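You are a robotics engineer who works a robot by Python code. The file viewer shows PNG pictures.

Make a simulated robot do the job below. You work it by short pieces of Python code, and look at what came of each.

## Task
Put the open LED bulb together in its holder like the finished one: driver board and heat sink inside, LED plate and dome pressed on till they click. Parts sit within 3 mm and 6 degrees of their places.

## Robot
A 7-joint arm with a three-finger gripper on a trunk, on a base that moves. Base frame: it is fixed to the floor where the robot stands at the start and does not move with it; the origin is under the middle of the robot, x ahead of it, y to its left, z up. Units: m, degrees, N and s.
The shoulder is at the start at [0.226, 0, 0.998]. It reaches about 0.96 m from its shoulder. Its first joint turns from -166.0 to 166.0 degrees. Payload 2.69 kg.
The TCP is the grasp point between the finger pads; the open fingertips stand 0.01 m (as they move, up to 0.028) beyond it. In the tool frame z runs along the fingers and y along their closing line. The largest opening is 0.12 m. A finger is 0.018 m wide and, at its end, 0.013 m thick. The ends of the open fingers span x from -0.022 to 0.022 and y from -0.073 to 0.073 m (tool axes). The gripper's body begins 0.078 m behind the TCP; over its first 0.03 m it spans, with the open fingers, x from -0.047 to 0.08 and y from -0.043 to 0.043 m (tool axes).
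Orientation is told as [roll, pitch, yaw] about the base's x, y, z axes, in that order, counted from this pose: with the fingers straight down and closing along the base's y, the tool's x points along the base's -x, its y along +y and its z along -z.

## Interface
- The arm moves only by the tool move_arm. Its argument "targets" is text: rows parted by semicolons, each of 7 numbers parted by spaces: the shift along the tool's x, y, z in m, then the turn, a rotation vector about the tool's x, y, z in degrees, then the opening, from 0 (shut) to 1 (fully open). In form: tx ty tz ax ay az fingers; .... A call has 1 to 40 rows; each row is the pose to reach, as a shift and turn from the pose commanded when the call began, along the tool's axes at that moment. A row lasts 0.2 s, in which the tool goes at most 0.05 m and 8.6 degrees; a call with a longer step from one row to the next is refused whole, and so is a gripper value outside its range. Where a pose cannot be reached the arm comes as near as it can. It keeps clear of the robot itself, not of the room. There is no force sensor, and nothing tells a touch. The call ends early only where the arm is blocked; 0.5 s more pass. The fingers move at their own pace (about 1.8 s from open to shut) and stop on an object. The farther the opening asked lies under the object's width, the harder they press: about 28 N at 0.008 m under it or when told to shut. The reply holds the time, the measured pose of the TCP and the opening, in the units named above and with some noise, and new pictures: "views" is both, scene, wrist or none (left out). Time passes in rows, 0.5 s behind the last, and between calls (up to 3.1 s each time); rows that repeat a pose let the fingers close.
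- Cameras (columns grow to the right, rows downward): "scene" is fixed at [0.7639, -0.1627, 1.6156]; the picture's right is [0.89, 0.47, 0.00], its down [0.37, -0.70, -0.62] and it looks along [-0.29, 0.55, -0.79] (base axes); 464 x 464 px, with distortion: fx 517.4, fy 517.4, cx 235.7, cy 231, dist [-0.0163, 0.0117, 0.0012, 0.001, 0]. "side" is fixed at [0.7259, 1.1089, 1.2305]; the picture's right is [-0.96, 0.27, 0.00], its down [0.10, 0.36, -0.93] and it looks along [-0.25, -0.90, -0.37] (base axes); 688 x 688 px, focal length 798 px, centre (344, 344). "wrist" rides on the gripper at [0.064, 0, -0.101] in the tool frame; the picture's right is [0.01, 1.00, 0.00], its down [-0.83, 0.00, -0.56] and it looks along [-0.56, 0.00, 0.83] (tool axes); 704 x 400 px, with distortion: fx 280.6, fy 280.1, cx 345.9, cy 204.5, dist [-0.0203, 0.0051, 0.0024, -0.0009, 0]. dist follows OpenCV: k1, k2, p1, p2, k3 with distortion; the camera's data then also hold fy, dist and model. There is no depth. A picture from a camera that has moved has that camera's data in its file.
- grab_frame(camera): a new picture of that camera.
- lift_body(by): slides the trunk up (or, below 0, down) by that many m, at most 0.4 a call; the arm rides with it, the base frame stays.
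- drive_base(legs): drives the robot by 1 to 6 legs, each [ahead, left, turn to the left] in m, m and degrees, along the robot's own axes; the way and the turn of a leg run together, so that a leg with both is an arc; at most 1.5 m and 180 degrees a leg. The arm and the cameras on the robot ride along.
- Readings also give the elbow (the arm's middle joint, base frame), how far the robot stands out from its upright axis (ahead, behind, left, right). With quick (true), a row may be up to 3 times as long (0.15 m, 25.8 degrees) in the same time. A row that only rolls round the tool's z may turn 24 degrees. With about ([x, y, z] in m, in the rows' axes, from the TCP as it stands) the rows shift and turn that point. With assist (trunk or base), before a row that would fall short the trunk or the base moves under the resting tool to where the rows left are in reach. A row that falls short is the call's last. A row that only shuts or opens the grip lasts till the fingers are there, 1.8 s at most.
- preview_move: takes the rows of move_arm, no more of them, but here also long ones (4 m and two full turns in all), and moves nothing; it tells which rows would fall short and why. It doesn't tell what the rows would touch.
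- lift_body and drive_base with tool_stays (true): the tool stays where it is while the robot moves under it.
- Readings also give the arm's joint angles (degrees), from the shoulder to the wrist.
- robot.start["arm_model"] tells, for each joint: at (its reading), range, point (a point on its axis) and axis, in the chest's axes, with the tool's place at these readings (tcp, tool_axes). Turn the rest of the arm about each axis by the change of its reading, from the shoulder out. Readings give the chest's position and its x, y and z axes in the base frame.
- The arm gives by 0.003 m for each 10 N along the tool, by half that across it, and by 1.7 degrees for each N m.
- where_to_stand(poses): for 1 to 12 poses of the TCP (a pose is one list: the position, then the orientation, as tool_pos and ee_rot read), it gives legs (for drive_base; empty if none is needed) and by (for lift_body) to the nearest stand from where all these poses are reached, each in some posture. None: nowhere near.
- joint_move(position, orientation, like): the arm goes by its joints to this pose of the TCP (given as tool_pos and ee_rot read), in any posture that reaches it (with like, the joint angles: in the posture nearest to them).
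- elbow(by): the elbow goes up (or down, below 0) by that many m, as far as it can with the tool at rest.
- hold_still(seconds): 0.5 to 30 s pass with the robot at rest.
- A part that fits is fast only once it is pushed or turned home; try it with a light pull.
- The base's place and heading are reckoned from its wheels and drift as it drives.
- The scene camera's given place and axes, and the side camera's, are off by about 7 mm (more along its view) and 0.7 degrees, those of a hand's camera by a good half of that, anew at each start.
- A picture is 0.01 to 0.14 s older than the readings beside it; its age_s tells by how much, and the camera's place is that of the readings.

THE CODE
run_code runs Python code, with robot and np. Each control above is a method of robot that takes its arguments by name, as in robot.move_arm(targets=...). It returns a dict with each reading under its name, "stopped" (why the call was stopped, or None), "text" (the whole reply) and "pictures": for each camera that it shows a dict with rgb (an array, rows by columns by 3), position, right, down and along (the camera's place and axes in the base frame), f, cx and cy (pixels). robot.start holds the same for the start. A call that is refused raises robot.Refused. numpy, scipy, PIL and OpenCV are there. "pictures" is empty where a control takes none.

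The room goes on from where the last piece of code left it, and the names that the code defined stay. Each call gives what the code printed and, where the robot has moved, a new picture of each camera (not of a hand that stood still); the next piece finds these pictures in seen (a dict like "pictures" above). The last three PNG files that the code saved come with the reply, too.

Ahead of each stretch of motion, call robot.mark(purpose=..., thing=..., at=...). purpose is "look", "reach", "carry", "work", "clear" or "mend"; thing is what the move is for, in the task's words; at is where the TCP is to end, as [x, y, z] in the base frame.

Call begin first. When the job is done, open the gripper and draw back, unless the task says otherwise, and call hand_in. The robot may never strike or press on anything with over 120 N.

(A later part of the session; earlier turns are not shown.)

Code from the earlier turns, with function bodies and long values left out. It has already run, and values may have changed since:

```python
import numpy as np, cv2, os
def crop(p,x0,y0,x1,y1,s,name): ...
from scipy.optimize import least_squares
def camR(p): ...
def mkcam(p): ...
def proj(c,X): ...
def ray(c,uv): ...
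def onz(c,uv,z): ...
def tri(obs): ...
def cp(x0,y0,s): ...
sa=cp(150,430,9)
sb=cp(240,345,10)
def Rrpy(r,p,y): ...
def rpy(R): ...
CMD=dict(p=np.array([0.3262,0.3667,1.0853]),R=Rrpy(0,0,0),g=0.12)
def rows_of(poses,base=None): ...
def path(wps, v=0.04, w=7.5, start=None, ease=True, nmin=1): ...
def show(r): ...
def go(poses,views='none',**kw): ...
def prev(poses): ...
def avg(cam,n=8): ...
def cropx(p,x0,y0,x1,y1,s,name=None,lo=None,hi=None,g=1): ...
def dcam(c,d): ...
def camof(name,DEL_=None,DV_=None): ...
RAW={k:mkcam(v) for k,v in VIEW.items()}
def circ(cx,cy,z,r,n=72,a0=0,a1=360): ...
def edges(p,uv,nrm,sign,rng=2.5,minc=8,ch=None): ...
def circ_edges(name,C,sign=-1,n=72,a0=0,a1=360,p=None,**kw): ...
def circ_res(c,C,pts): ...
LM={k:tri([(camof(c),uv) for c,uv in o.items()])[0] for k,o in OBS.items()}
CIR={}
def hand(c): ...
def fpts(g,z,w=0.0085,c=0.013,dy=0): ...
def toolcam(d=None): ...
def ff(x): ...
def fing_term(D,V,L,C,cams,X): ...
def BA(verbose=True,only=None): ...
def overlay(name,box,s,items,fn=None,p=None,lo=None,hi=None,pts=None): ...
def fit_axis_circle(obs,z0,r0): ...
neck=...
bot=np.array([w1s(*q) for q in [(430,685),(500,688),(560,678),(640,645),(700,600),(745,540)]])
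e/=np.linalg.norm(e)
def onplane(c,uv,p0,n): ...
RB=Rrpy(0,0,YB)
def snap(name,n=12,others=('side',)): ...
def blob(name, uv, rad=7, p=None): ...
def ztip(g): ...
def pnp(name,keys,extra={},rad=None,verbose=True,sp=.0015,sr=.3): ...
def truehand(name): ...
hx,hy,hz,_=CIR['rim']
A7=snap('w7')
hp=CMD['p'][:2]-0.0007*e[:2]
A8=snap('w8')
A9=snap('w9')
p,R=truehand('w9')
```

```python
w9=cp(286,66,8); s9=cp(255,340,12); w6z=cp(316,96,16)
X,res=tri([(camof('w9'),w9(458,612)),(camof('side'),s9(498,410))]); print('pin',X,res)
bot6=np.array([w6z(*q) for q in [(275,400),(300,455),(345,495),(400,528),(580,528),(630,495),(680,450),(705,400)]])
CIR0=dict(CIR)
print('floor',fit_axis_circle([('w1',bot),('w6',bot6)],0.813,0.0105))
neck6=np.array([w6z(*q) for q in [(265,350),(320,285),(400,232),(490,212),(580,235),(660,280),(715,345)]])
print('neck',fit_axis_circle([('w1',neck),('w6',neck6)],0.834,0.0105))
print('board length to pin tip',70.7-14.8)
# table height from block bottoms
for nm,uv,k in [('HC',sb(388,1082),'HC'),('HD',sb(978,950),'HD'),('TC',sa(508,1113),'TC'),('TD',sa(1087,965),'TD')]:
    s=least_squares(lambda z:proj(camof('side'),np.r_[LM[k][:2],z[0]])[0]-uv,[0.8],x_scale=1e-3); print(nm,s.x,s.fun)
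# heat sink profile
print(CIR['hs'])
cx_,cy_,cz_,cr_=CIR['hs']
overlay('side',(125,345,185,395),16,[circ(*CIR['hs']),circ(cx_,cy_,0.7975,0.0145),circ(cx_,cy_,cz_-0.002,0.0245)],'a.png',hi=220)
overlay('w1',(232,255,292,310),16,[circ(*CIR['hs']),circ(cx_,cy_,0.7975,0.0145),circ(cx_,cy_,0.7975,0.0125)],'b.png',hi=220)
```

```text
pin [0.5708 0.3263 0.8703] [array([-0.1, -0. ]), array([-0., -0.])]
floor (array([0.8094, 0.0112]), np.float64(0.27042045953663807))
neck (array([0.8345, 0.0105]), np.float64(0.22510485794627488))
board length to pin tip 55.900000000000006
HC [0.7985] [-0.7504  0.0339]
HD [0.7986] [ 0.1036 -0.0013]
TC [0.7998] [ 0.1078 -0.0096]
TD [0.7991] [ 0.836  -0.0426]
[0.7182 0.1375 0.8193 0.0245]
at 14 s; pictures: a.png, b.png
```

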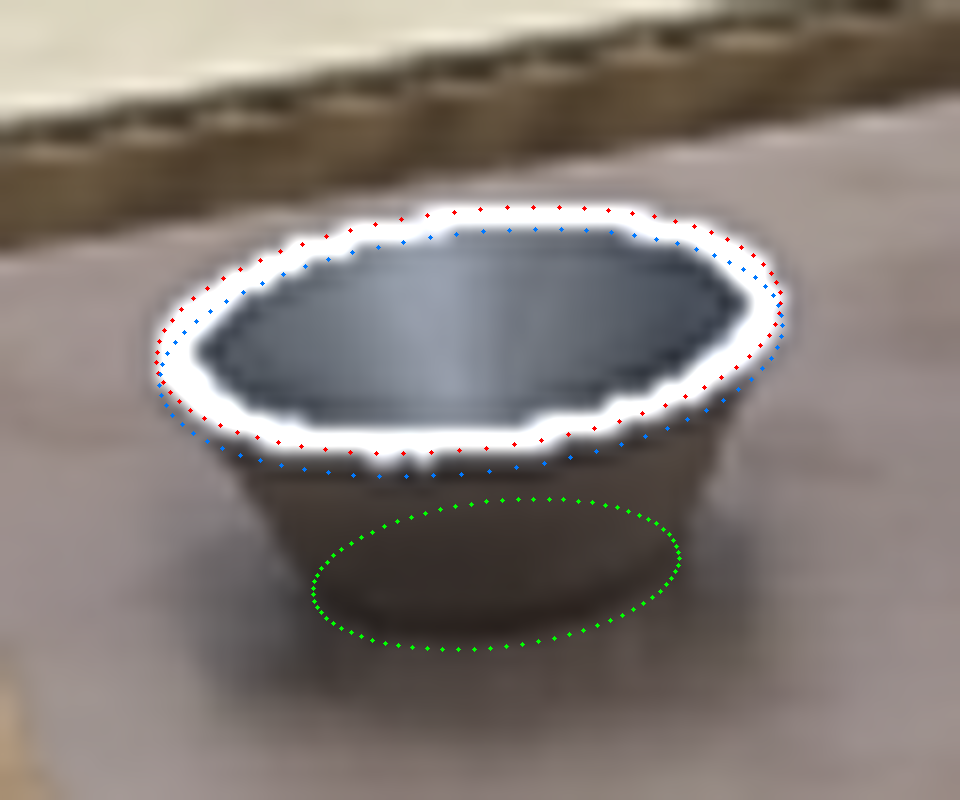

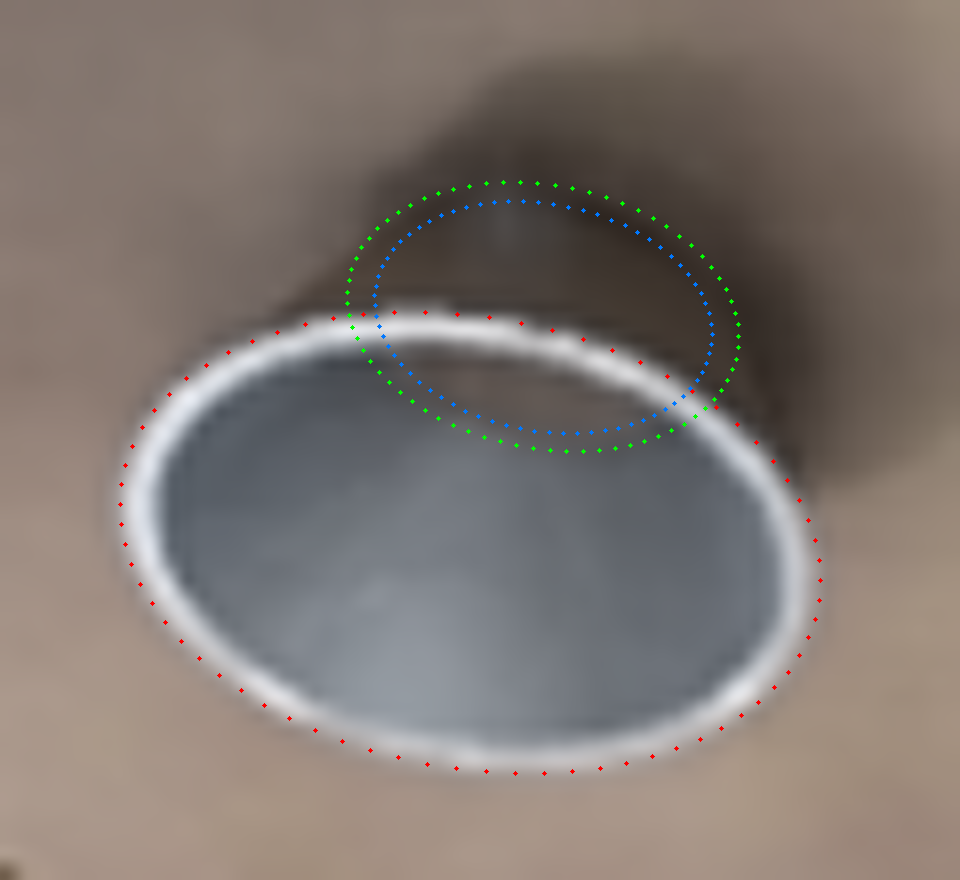

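```python
hs=np.array([CIR['hs'][0]-0.0006,CIR['hs'][1]+0.0002])
P=path([([0.635,0.243,0.922],RB,0.058),([hs[0]-0.008,hs[1]+0.010,0.885],RB,0.064),([*hs,0.860],RB,0.064)],v=0.04)
print(np.array([q[0] for q in P])); prev(P+[(np.r_[hs,0.843],RB,0.064)])
robot.mark(purpose='reach',thing='heat sink',at=[float(hs[0]),float(hs[1]),0.8435])
r=go(P)
A10=snap('w10',others=('side','scene'))
p,R=truehand('w10')
overlay('w10',(256,66,436,216),6,[circ(*CIR['hs']),circ(cx_,cy_,0.799,0.013)],'a.png')
overlay('side',(105,300,205,400),10,[circ(*CIR['hs']),p+fpts(0.064,ztip(0.064),.00887)@R.T],'b.png',p=A10['side'],hi=220)
```

```text
[[0.5847 0.3058 0.9249]
 [0.6077 0.2773 0.924 ]
 [0.6302 0.249  0.9224]
 [0.6534 0.2197 0.9187]
 [0.6775 0.1888 0.9099]
 [0.6987 0.1615 0.8964]
 [0.7133 0.143  0.8765]
 [0.7176 0.1377 0.86  ]]
every row is in reach
{'stopped': None, 't': 16.4, 'tool_pos': [0.7183, 0.1379, 0.8602], 'ee_rot': [-0.1, -0.1, -81.6], 'finger_gap': 0.0633, 'joint angles': [35.0, 100.8, -85.1, 99.2, -78.6, 93.2, -33.4], 'elbow': [0.5325, -0.1734, 1.0726], 'chest position': [0.1265, -0.0003, 0.9992]}
cmd [0.7176 0.1377 0.86  ] [  0.     0.   -81.85] err mm [0.7337 0.1506 0.2   ]
w10 hand [0.7182 0.1351 0.8615] [ -0.0138  -0.1078 -81.505 ] -cmd mm [ 0.6128 -2.6169  1.5207]
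at 16 s; pictures: scene, wrist, side, a.png, b.png
```

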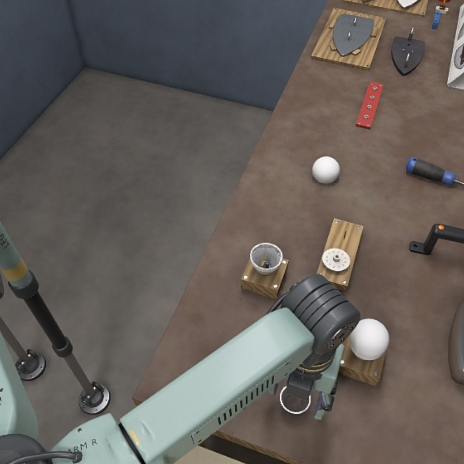

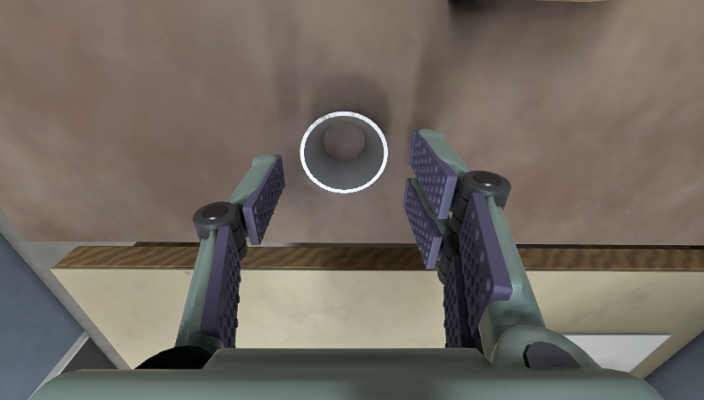

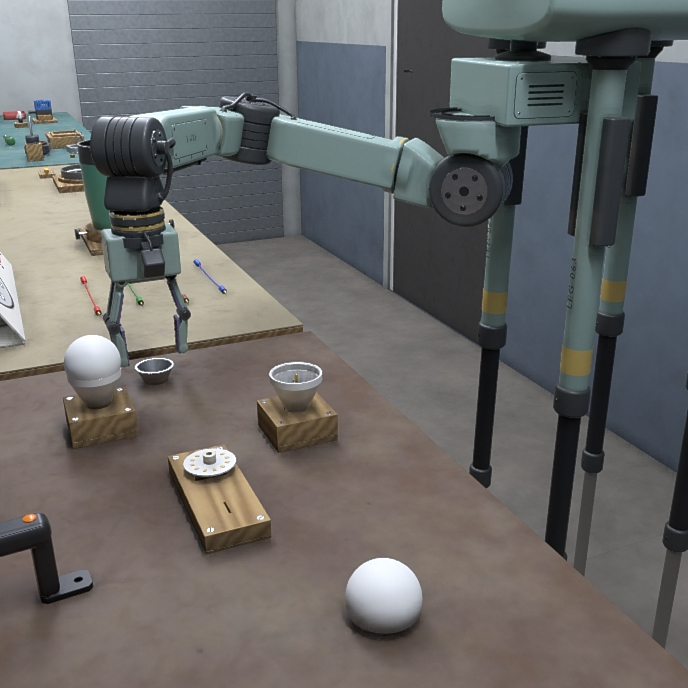

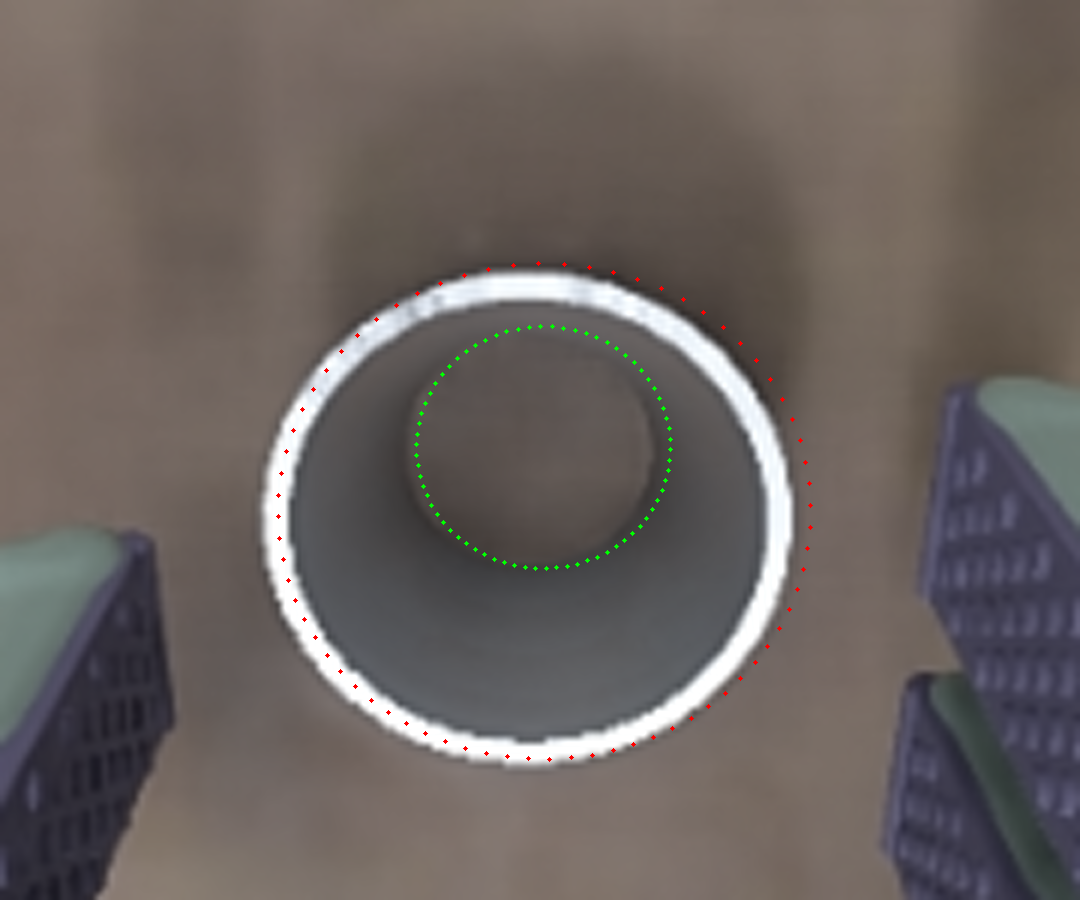

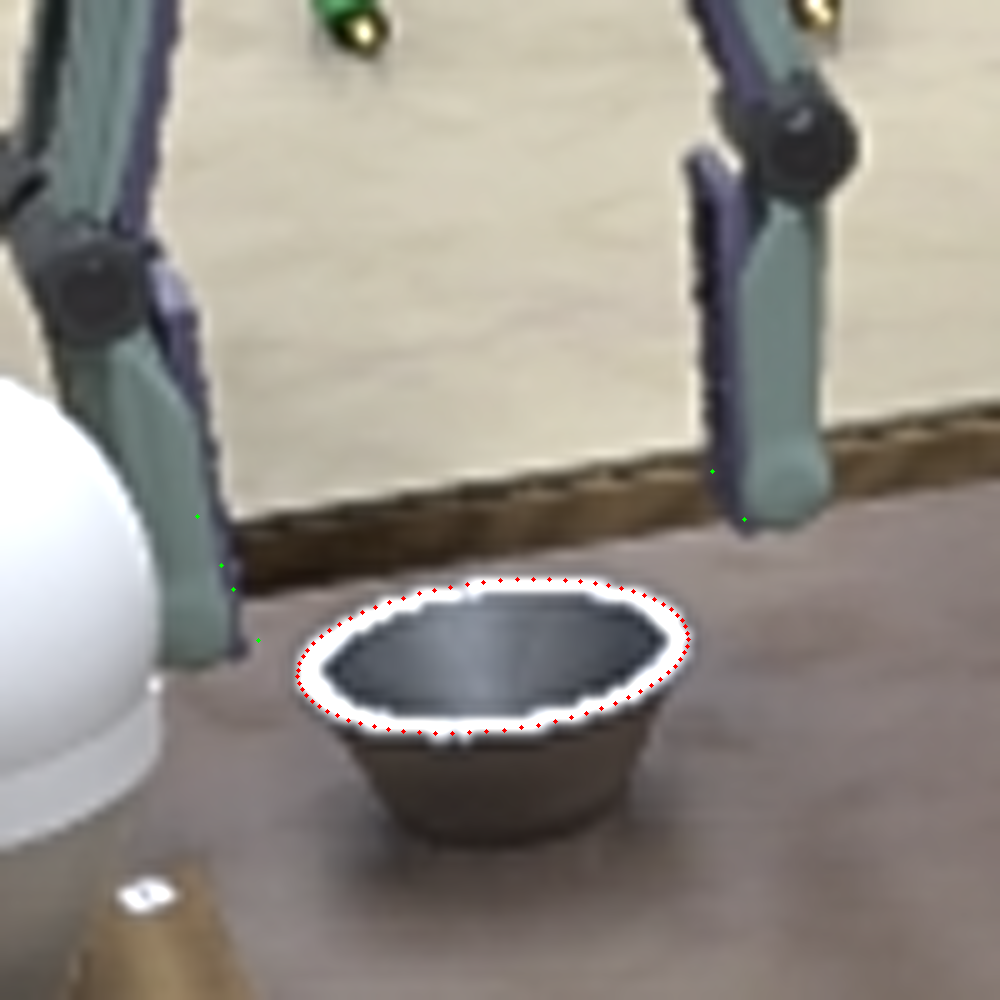

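```python
def tool_circle(p,C0,fix='z',n=72,arcs=((0,360),),sign=-1,rng=4,minc=8,verbose=True):
    RAW['_t']=None; c=toolcam(); C=np.array(C0,float)
    for it in range(3):
        P_=[]
        for a0,a1 in arcs:
            m=max(4,int(n*(a1-a0)/360)); uv=proj(c,circ(*C,m,a0,a1)); o=proj(c,circ(*C[:3],C[3]*1.01,m,a0,a1))-uv; t=proj(c,circ(*C,m,a0+.1,a1+.1))-uv
            nr=np.c_[t[:,1],-t[:,0]]; nr/=np.linalg.norm(nr,axis=1,keepdims=True); nr*=np.sign((nr*o).sum(1))[:,None]
            q=edges(p,uv,nr,sign,rng=rng if it==0 else 1.5,minc=minc)
            if len(q): P_.append(q)
        pts=np.vstack(P_); idx=[0,1,3] if fix=='z' else [0,1,2] if fix=='r' else [0,1]
        def f(x):
            D=C.copy(); D[idx]=x; return circ_res(c,D,pts)
        s=least_squares(f,C[idx],x_scale=1e-3,loss='soft_l1',f_scale=.3); C[idx]=s.x
    RAW.pop('_t')
    if verbose: print('circle in hand mm',C*1e3,'rms',round(np.std(s.fun),2),len(pts))
    return C,pts
C,_=tool_circle(A10['wrist'],[0.001,-0.001,0.0407,0.0243],'z')
C,_=tool_circle(A10['wrist'],[0.001,-0.001,0.0407,0.0243],'r')
C,_=tool_circle(A10['wrist'],[0.001,-0.001,0.0407,0.022],'z',sign=1,rng=2)
```

```text
circle in hand mm [ 2.54   -1.209  40.7    24.0815] rms 0.13 72
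circle in hand mm [ 1.9706 -1.2125 41.9984 24.3   ] rms 0.13 72
circle in hand mm [ 2.6789 -1.1779 40.7    21.8233] rms 0.16 72
at 16 s; pictures: none, as the robot has not moved
```

```python
tgt=CMD['p']+RB@np.array([0.0018,-0.0012,0.0168])
P=path([(tgt,RB,0.056)],v=0.007)+[(tgt,RB,0.044)]
r=go(P)
A11=snap('w11')
C,pts=tool_circle(A11['wrist'],[0.0,0.0,0.024,0.0241],'r',arcs=((-50,50),(130,230)))
overlay(toolcam(),(256,86,436,236),6,[circ(*C)],'a.png',p=A11['wrist'])
overlay('side',(105,310,205,400),10,[circ(*CIR['hs'])],'b.png',p=A11['side'],hi=220)
```

```text
{'stopped': None, 't': 18.0, 'tool_pos': [0.7159, 0.1406, 0.8429], 'ee_rot': [0.0, -0.1, -81.6], 'finger_gap': 0.0472, 'joint angles': [34.8, 99.6, -86.6, 100.1, -80.0, 91.8, -32.6], 'elbow': [0.5358, -0.1731, 1.059], 'chest position': [0.1265, -0.0003, 0.9992]}
cmd [0.7161 0.1394 0.8432] [  0.     0.   -81.85] err mm [-0.2233  1.2389 -0.3   ]
w11 hand [0.7174 0.139  0.8438] [  0.0547  -0.1822 -81.5482] -cmd mm [ 1.2454 -0.3473  0.6054]
circle in hand mm [-0.4787  0.0186 23.1275 24.1   ] rms 0.14 40
at 18 s; pictures: scene, wrist, side, a.png, b.png
```

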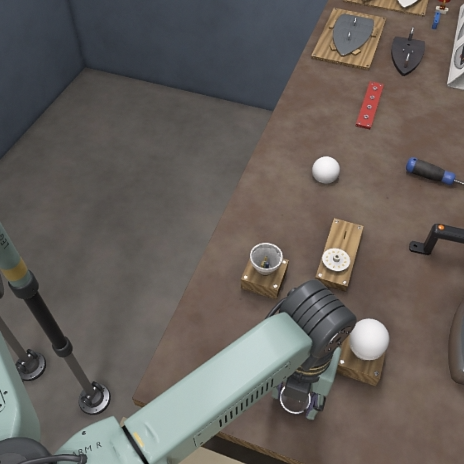

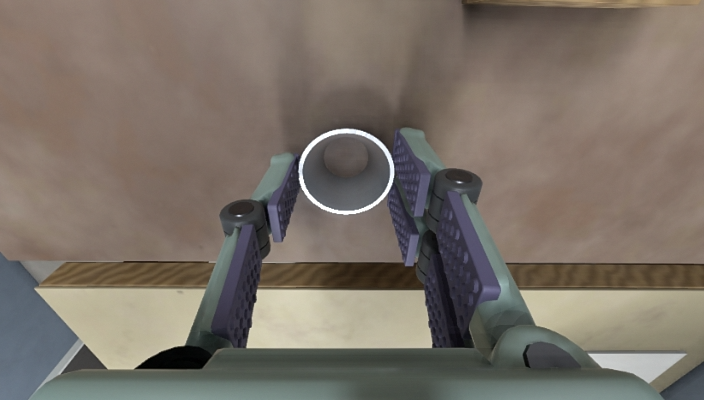

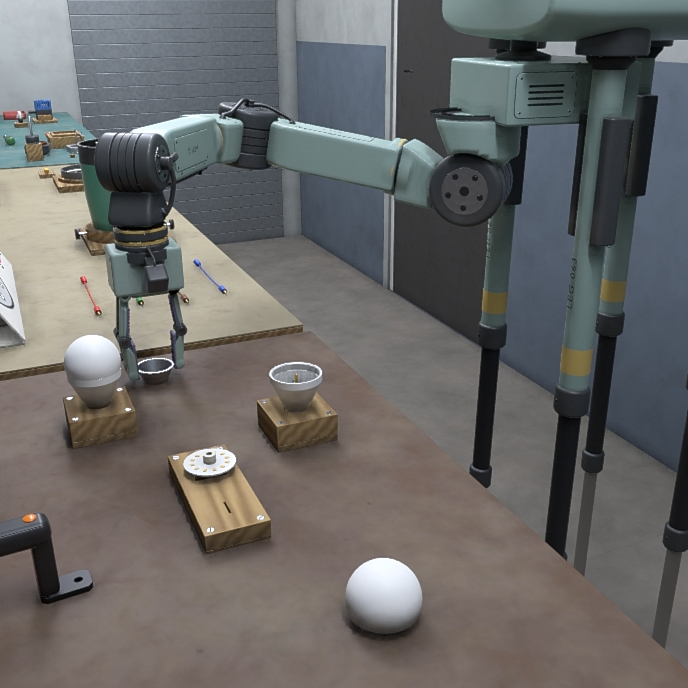

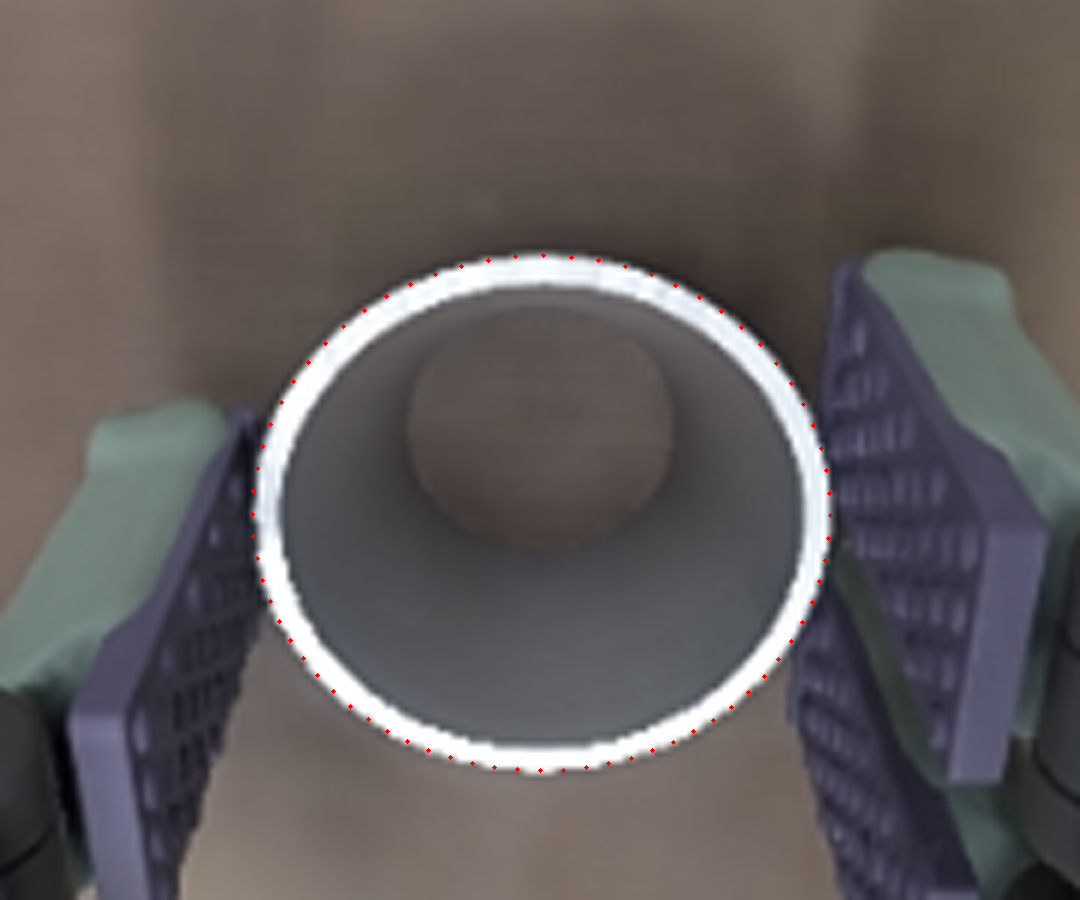

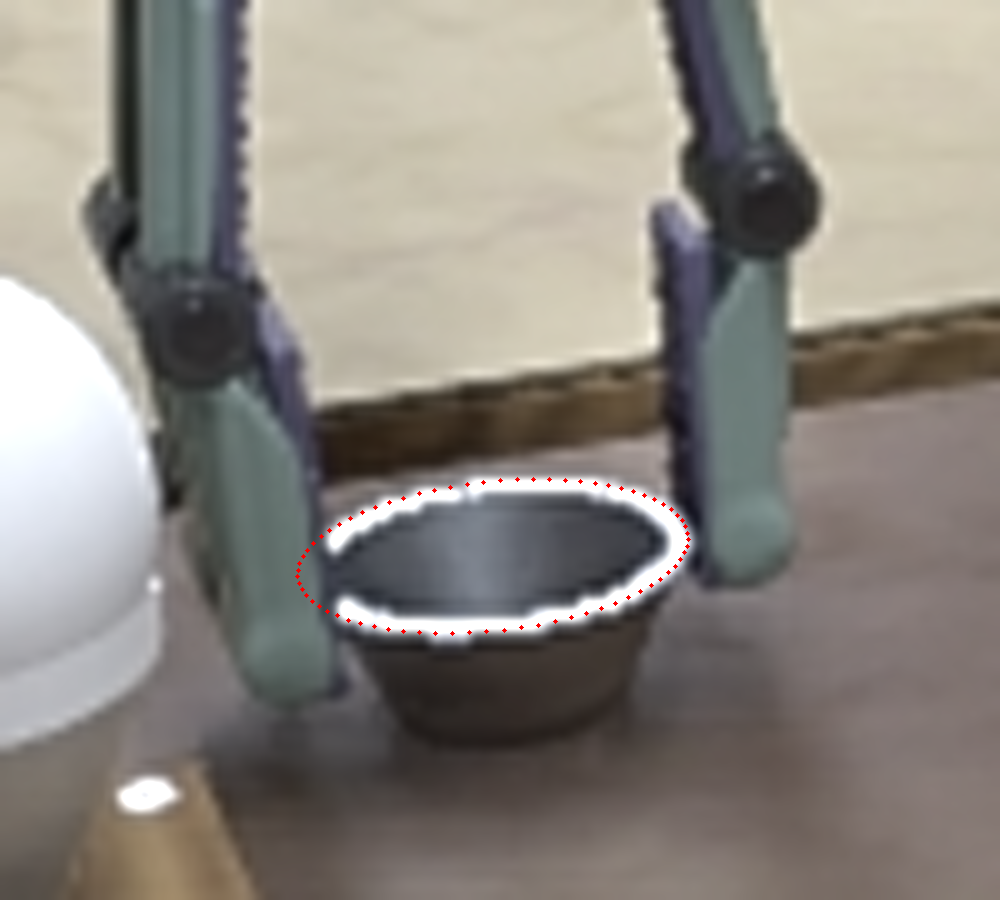

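```python
robot.mark(purpose='carry',thing='heat sink',at=[0.571,0.327,0.904])
g=0.044; p0=CMD['p'].copy(); hp=np.array([0.5708,0.3280])
P=[(p0+[0,0,0.005],RB,g)]
P+=path([(p0+[-0.006,0.008,0.035],RB,g),([0.665,0.205,0.921],RB,g),([0.60,0.29,0.936],RB,g),([hp[0]+0.002,hp[1]-0.003,0.931],RB,g),([*hp,0.921],RB,g)],v=0.035,start=dict(p=P[0][0],R=RB,g=g))
print(np.array([q[0] for q in P]))
r=go(P)
A12=snap('w12'); c=pnp('w12',['Hc','Hd','Tb','Fd','Fc','Fa'])
p,R=truehand('w12'); print(p,rpy(R),(p-CMD['p'])*1e3)
C,pts=tool_circle(A12['wrist'],[-0.0005,0.0,0.0232,0.0241],'r',arcs=((-50,50),(130,230)),rng=2,minc=4)
print('heat sink centre',p+R@C[:3])
overlay('w12',(256,66,436,236),6,[circ(*CIR['rim']),p+circ(*C)@R.T],'a.png')
overlay('side',(245,310,345,420),9,[circ(*CIR['rim']),p+circ(*C)@R.T],'b.png',p=A12['side'],hi=220)
```

```text
[[0.7161 0.1394 0.8482]
 [0.7131 0.1435 0.868 ]
 [0.7015 0.1584 0.8931]
 [0.6815 0.1839 0.9119]
 [0.6606 0.2107 0.9227]
 [0.64   0.2376 0.9297]
 [0.6186 0.2657 0.9345]
 [0.5971 0.2937 0.936 ]
 [0.5745 0.3226 0.9321]
 [0.5708 0.328  0.921 ]]
{'stopped': None, 't': 20.4, 'tool_pos': [0.5706, 0.328, 0.9199], 'ee_rot': [0.0, 0.0, -81.7], 'finger_gap': 0.0472, 'joint angles': [11.5, 109.6, -82.0, 103.8, -69.0, 92.7, -4.0], 'elbow': [0.5651, -0.0304, 1.124], 'chest position': [0.1266, -0.0003, 0.9991]}
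cmd [0.5708 0.328  0.921 ] [  0.     0.   -81.85] err mm [-0.2  0.  -1.1]
w12 hand [0.5704 0.3265 0.9185] [  0.0042   0.0482 -81.6524] -cmd mm [-0.393 -1.519 -2.454]
pnp w12 [0.4617 0.2493 1.121 ] [ 0.0822 -0.0106 -0.0307] {'Hc': [-0.01, 0.12], 'Hd': [-0.01, -0.09], 'Tb': [0.02, -0.03], 'Fd': [0.03, 0.15], 'Fc': [-0.04, -0.1], 'Fa': [0.01, -0.03]}
[0.5708 0.3269 0.9196] [ -0.0221   0.1302 -81.6324] [ 0.0234 -1.1279 -1.4265]
circle in hand mm [-0.1983  0.0743 23.8056 24.1   ] rms 0.16 33
heat sink centre [0.5709 0.3267 0.8958]
at 20 s; pictures: scene, wrist, side, a.png, b.png
```

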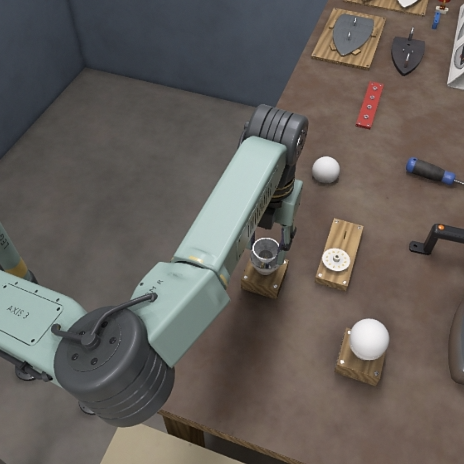

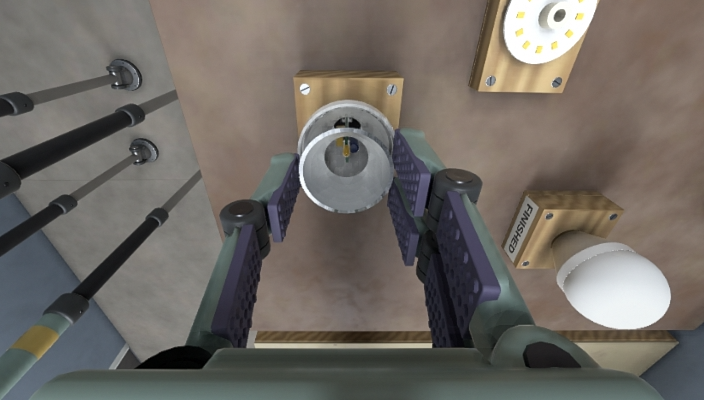

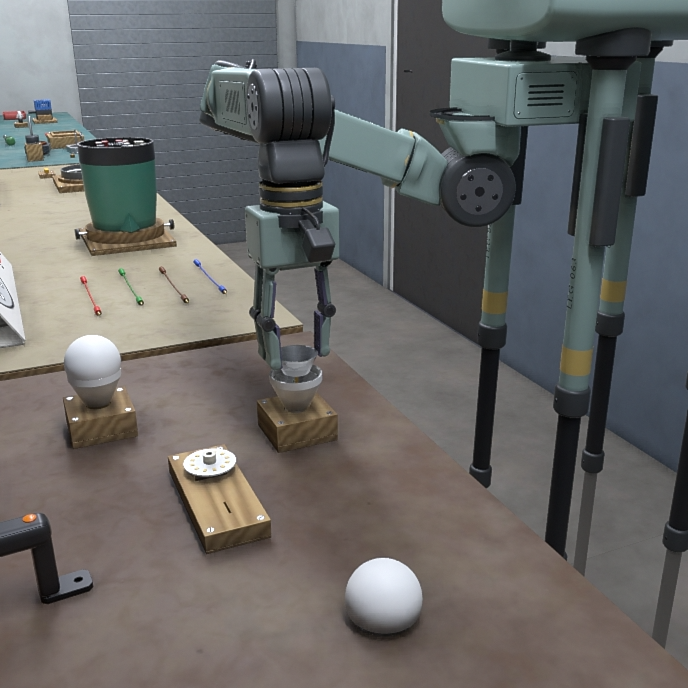

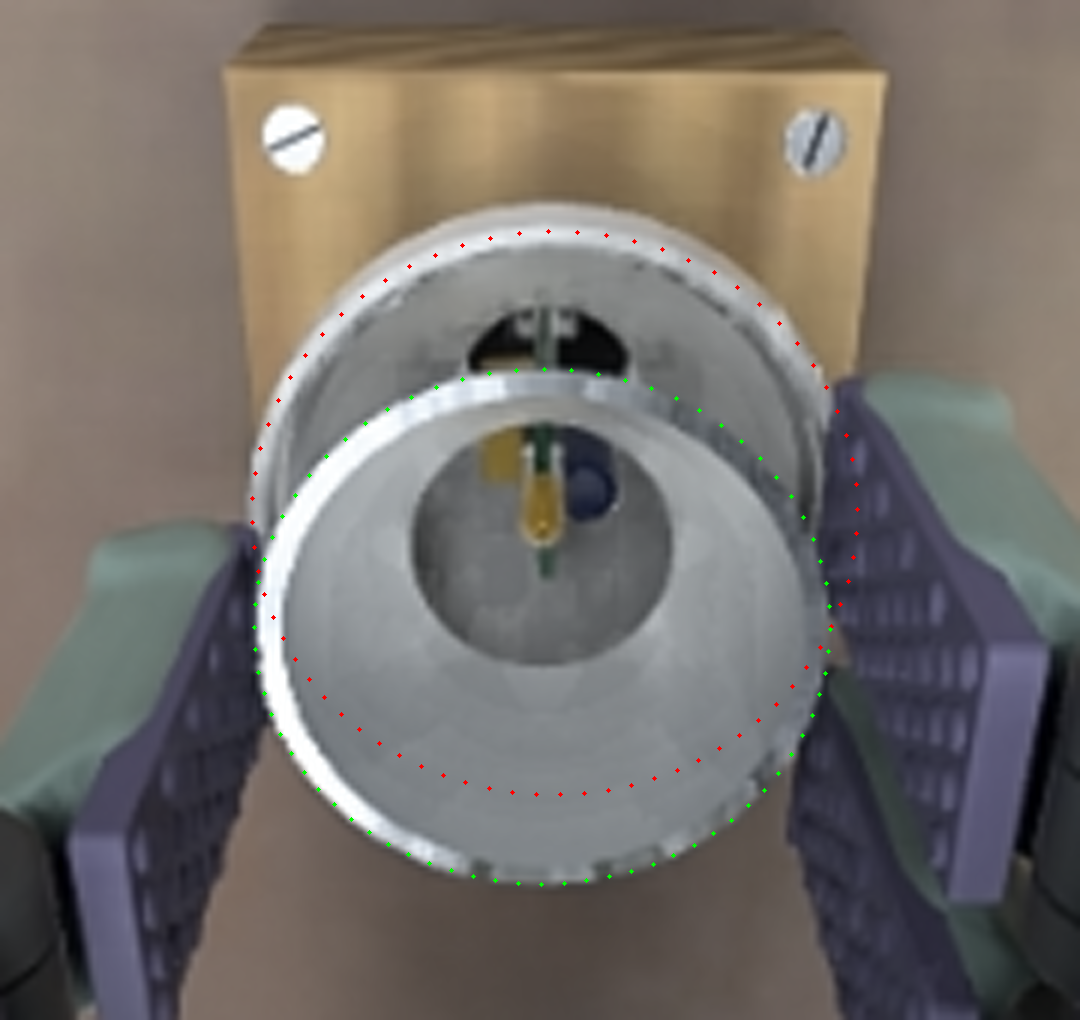

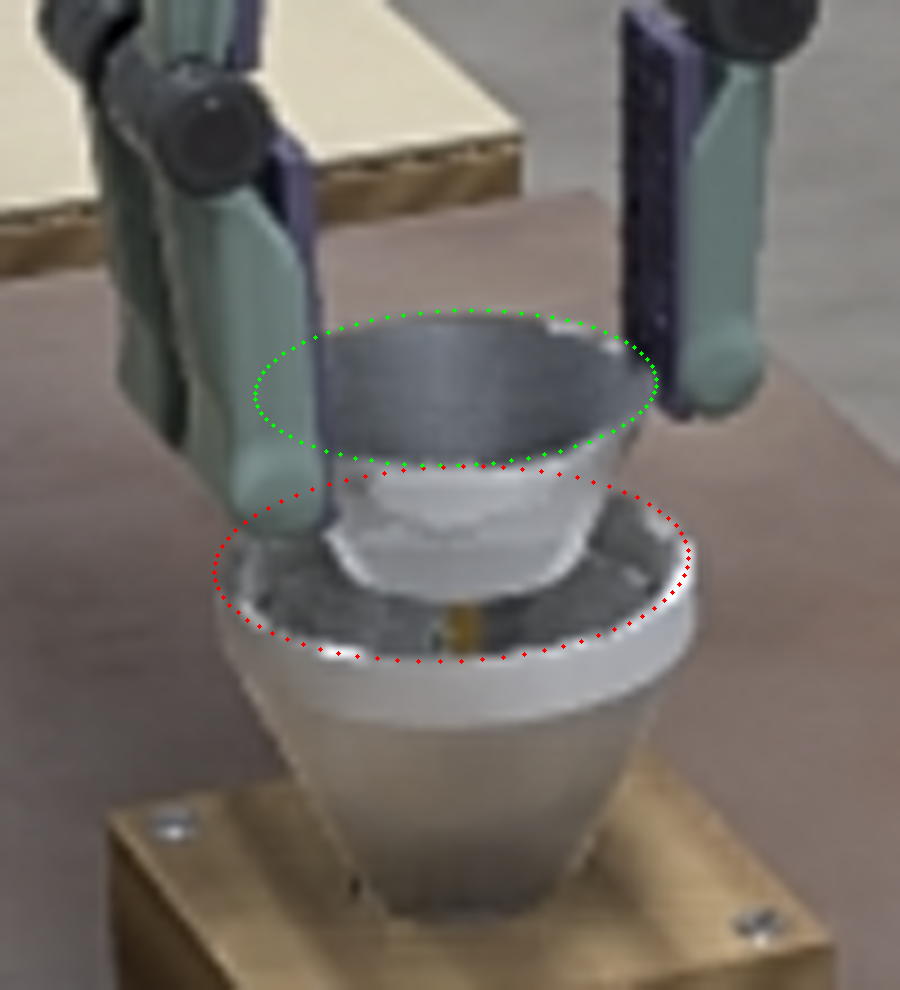

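```python
hp=np.array([0.5710,0.3277])
r=go([(np.r_[hp,z],RB,g) for z in (0.917,0.911,0.906,0.9037)])
A13=snap('w13'); c=pnp('w13',['Hc','Hd','Tb','Fd','Fc','Fa'])
p,R=truehand('w13'); print(p,rpy(R),(p-CMD['p'])*1e3)
print('heat sink centre',p+R@C[:3],'tips',p[2]-ztip(0.047))
overlay('w13',(256,66,436,236),6,[circ(*CIR['rim']),p+circ(*C)@R.T],'a.png')
overlay('side',(245,320,345,420),9,[circ(*CIR['rim']),p+circ(*C)@R.T],'b.png',p=A13['side'],hi=220)
```

```text
{'stopped': None, 't': 21.5, 'tool_pos': [0.5713, 0.3287, 0.9022], 'ee_rot': [0.1, 0.1, -81.7], 'finger_gap': 0.0472, 'joint angles': [11.4, 108.5, -83.4, 104.7, -70.5, 91.3, -3.7], 'elbow': [0.5663, -0.0317, 1.1193], 'chest position': [0.1265, -0.0003, 0.9992]}
cmd [0.571  0.3277 0.9037] [  0.     0.   -81.85] err mm [ 0.3  1.  -1.5]
w13 hand [0.5714 0.3274 0.901 ] [  0.0028   0.0436 -81.7251] -cmd mm [ 0.4253 -0.3402 -2.7488]
pnp w13 [ 0.2689 -0.2318  2.1342] [ 0.182   0.0779 -0.03  ] {'Hc': [0.0, 0.14], 'Hd': [-0.03, -0.1], 'Tb': [0.02, -0.02], 'Fd': [0.06, 0.19], 'Fc': [0.01, -0.11], 'Fa': [-0.06, -0.09]}
[0.5718 0.3275 0.9029] [  0.0502   0.2255 -81.6561] [ 0.8084 -0.2251 -0.8204]
heat sink centre [0.5719 0.3274 0.8791] tips 0.8748663624842823
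at 22 s; pictures: scene, wrist, side, a.png, b.png
```

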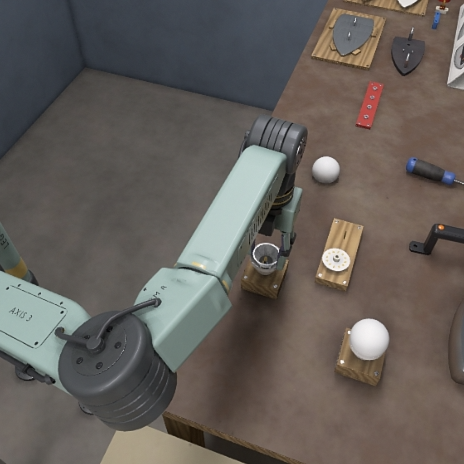

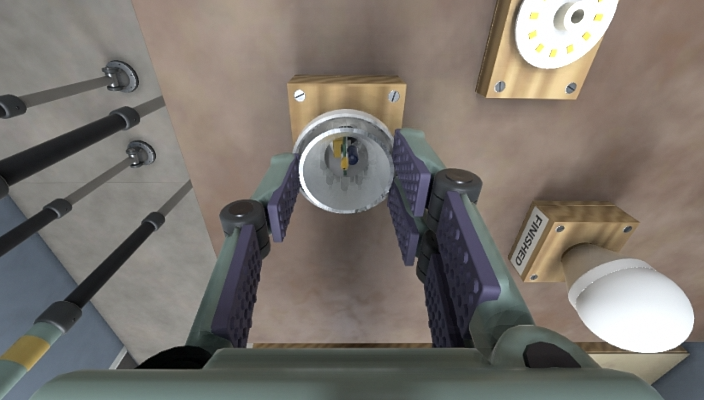

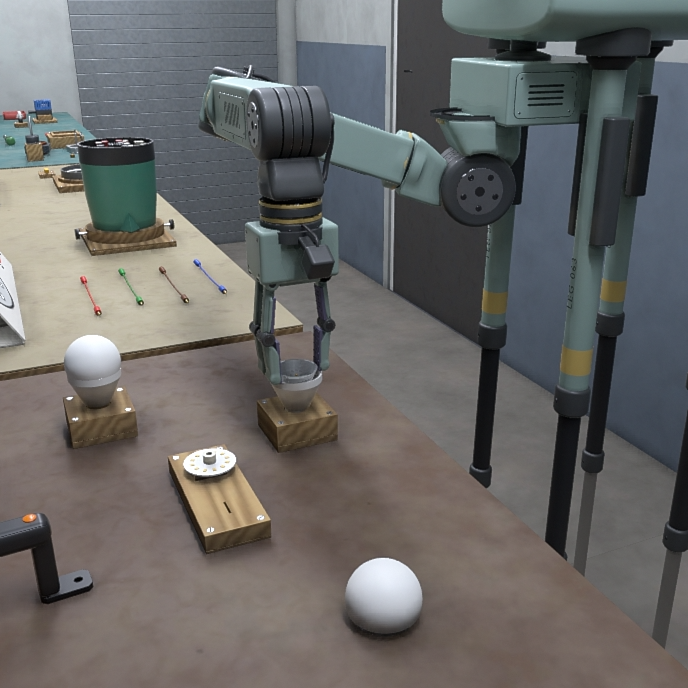

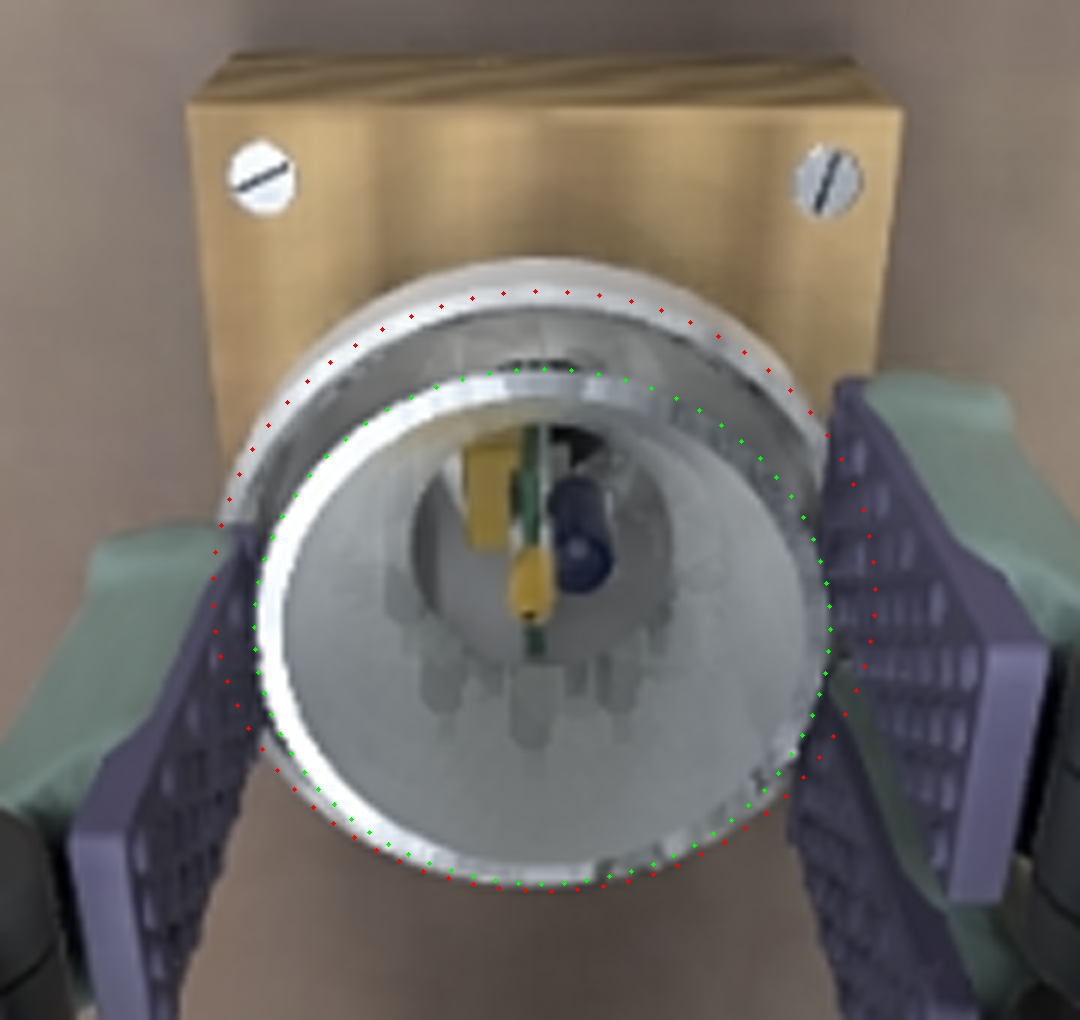

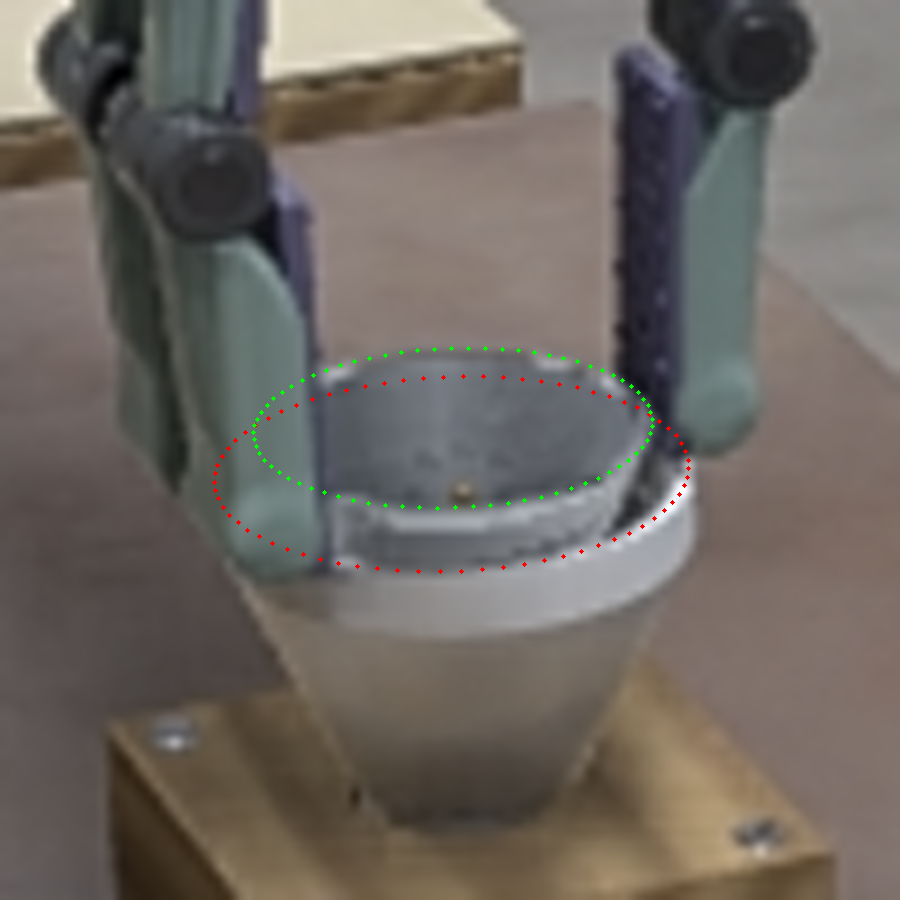

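```python
robot.mark(purpose='clear',thing='heat sink',at=[0.571,0.328,0.922])
r=go([(np.r_[hp,0.9037],RB,0.054),(np.r_[hp,0.908],RB,0.054),(np.r_[hp,0.916],RB,0.054),(np.r_[hp,0.922],RB,0.054)])
A14=snap('w14',n=20); c=pnp('w14',['Hc','Hd','Tb','Fd','Fc','Fa'])
p,R=truehand('w14'); print(p,rpy(R),(p-CMD['p'])*1e3)
overlay('w14',(276,76,416,216),8,[circ(0.5717,0.3271,hz,0.0288),circ(0.5717,0.3271,0.8645,0.0241),circ(0.5717,0.3271,0.8445,0.0127)],'a.png')
overlay('side',(255,340,335,420),12,[circ(0.5717,0.3271,hz,0.0288),circ(0.5717,0.3271,0.8645,0.0241)],'b.png',p=A14['side'],hi=220)
```

```text
{'stopped': None, 't': 23.0, 'tool_pos': [0.5715, 0.329, 0.9203], 'ee_rot': [0.1, 0.1, -81.7], 'finger_gap': 0.0545, 'joint angles': [11.4, 109.8, -81.9, 103.4, -69.0, 92.8, -4.3], 'elbow': [0.5632, -0.0312, 1.1237], 'chest position': [0.1266, -0.0003, 0.9991]}
cmd [0.571  0.3277 0.922 ] [  0.     0.   -81.85] err mm [ 0.5  1.3 -1.7]
w14 hand [0.5729 0.3275 0.9206] [  0.0913  -0.0164 -81.6664] -cmd mm [ 1.8588 -0.2113 -1.3803]
pnp w14 [-0.5703 -0.2272  1.1838] [ 0.2317  0.0471 -0.0073] {'Hc': [-0.01, 0.16], 'Hd': [-0.03, -0.11], 'Tb': [0.02, 0.02], 'Fd': [0.04, 0.05], 'Fc': [0.08, -0.08], 'Fa': [-0.12, -0.04]}
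[0.5723 0.3277 0.9215] [  0.1254   0.2153 -81.6327] [ 1.3262 -0.0135 -0.4592]
at 23 s; pictures: scene, wrist, side, a.png, b.png
```

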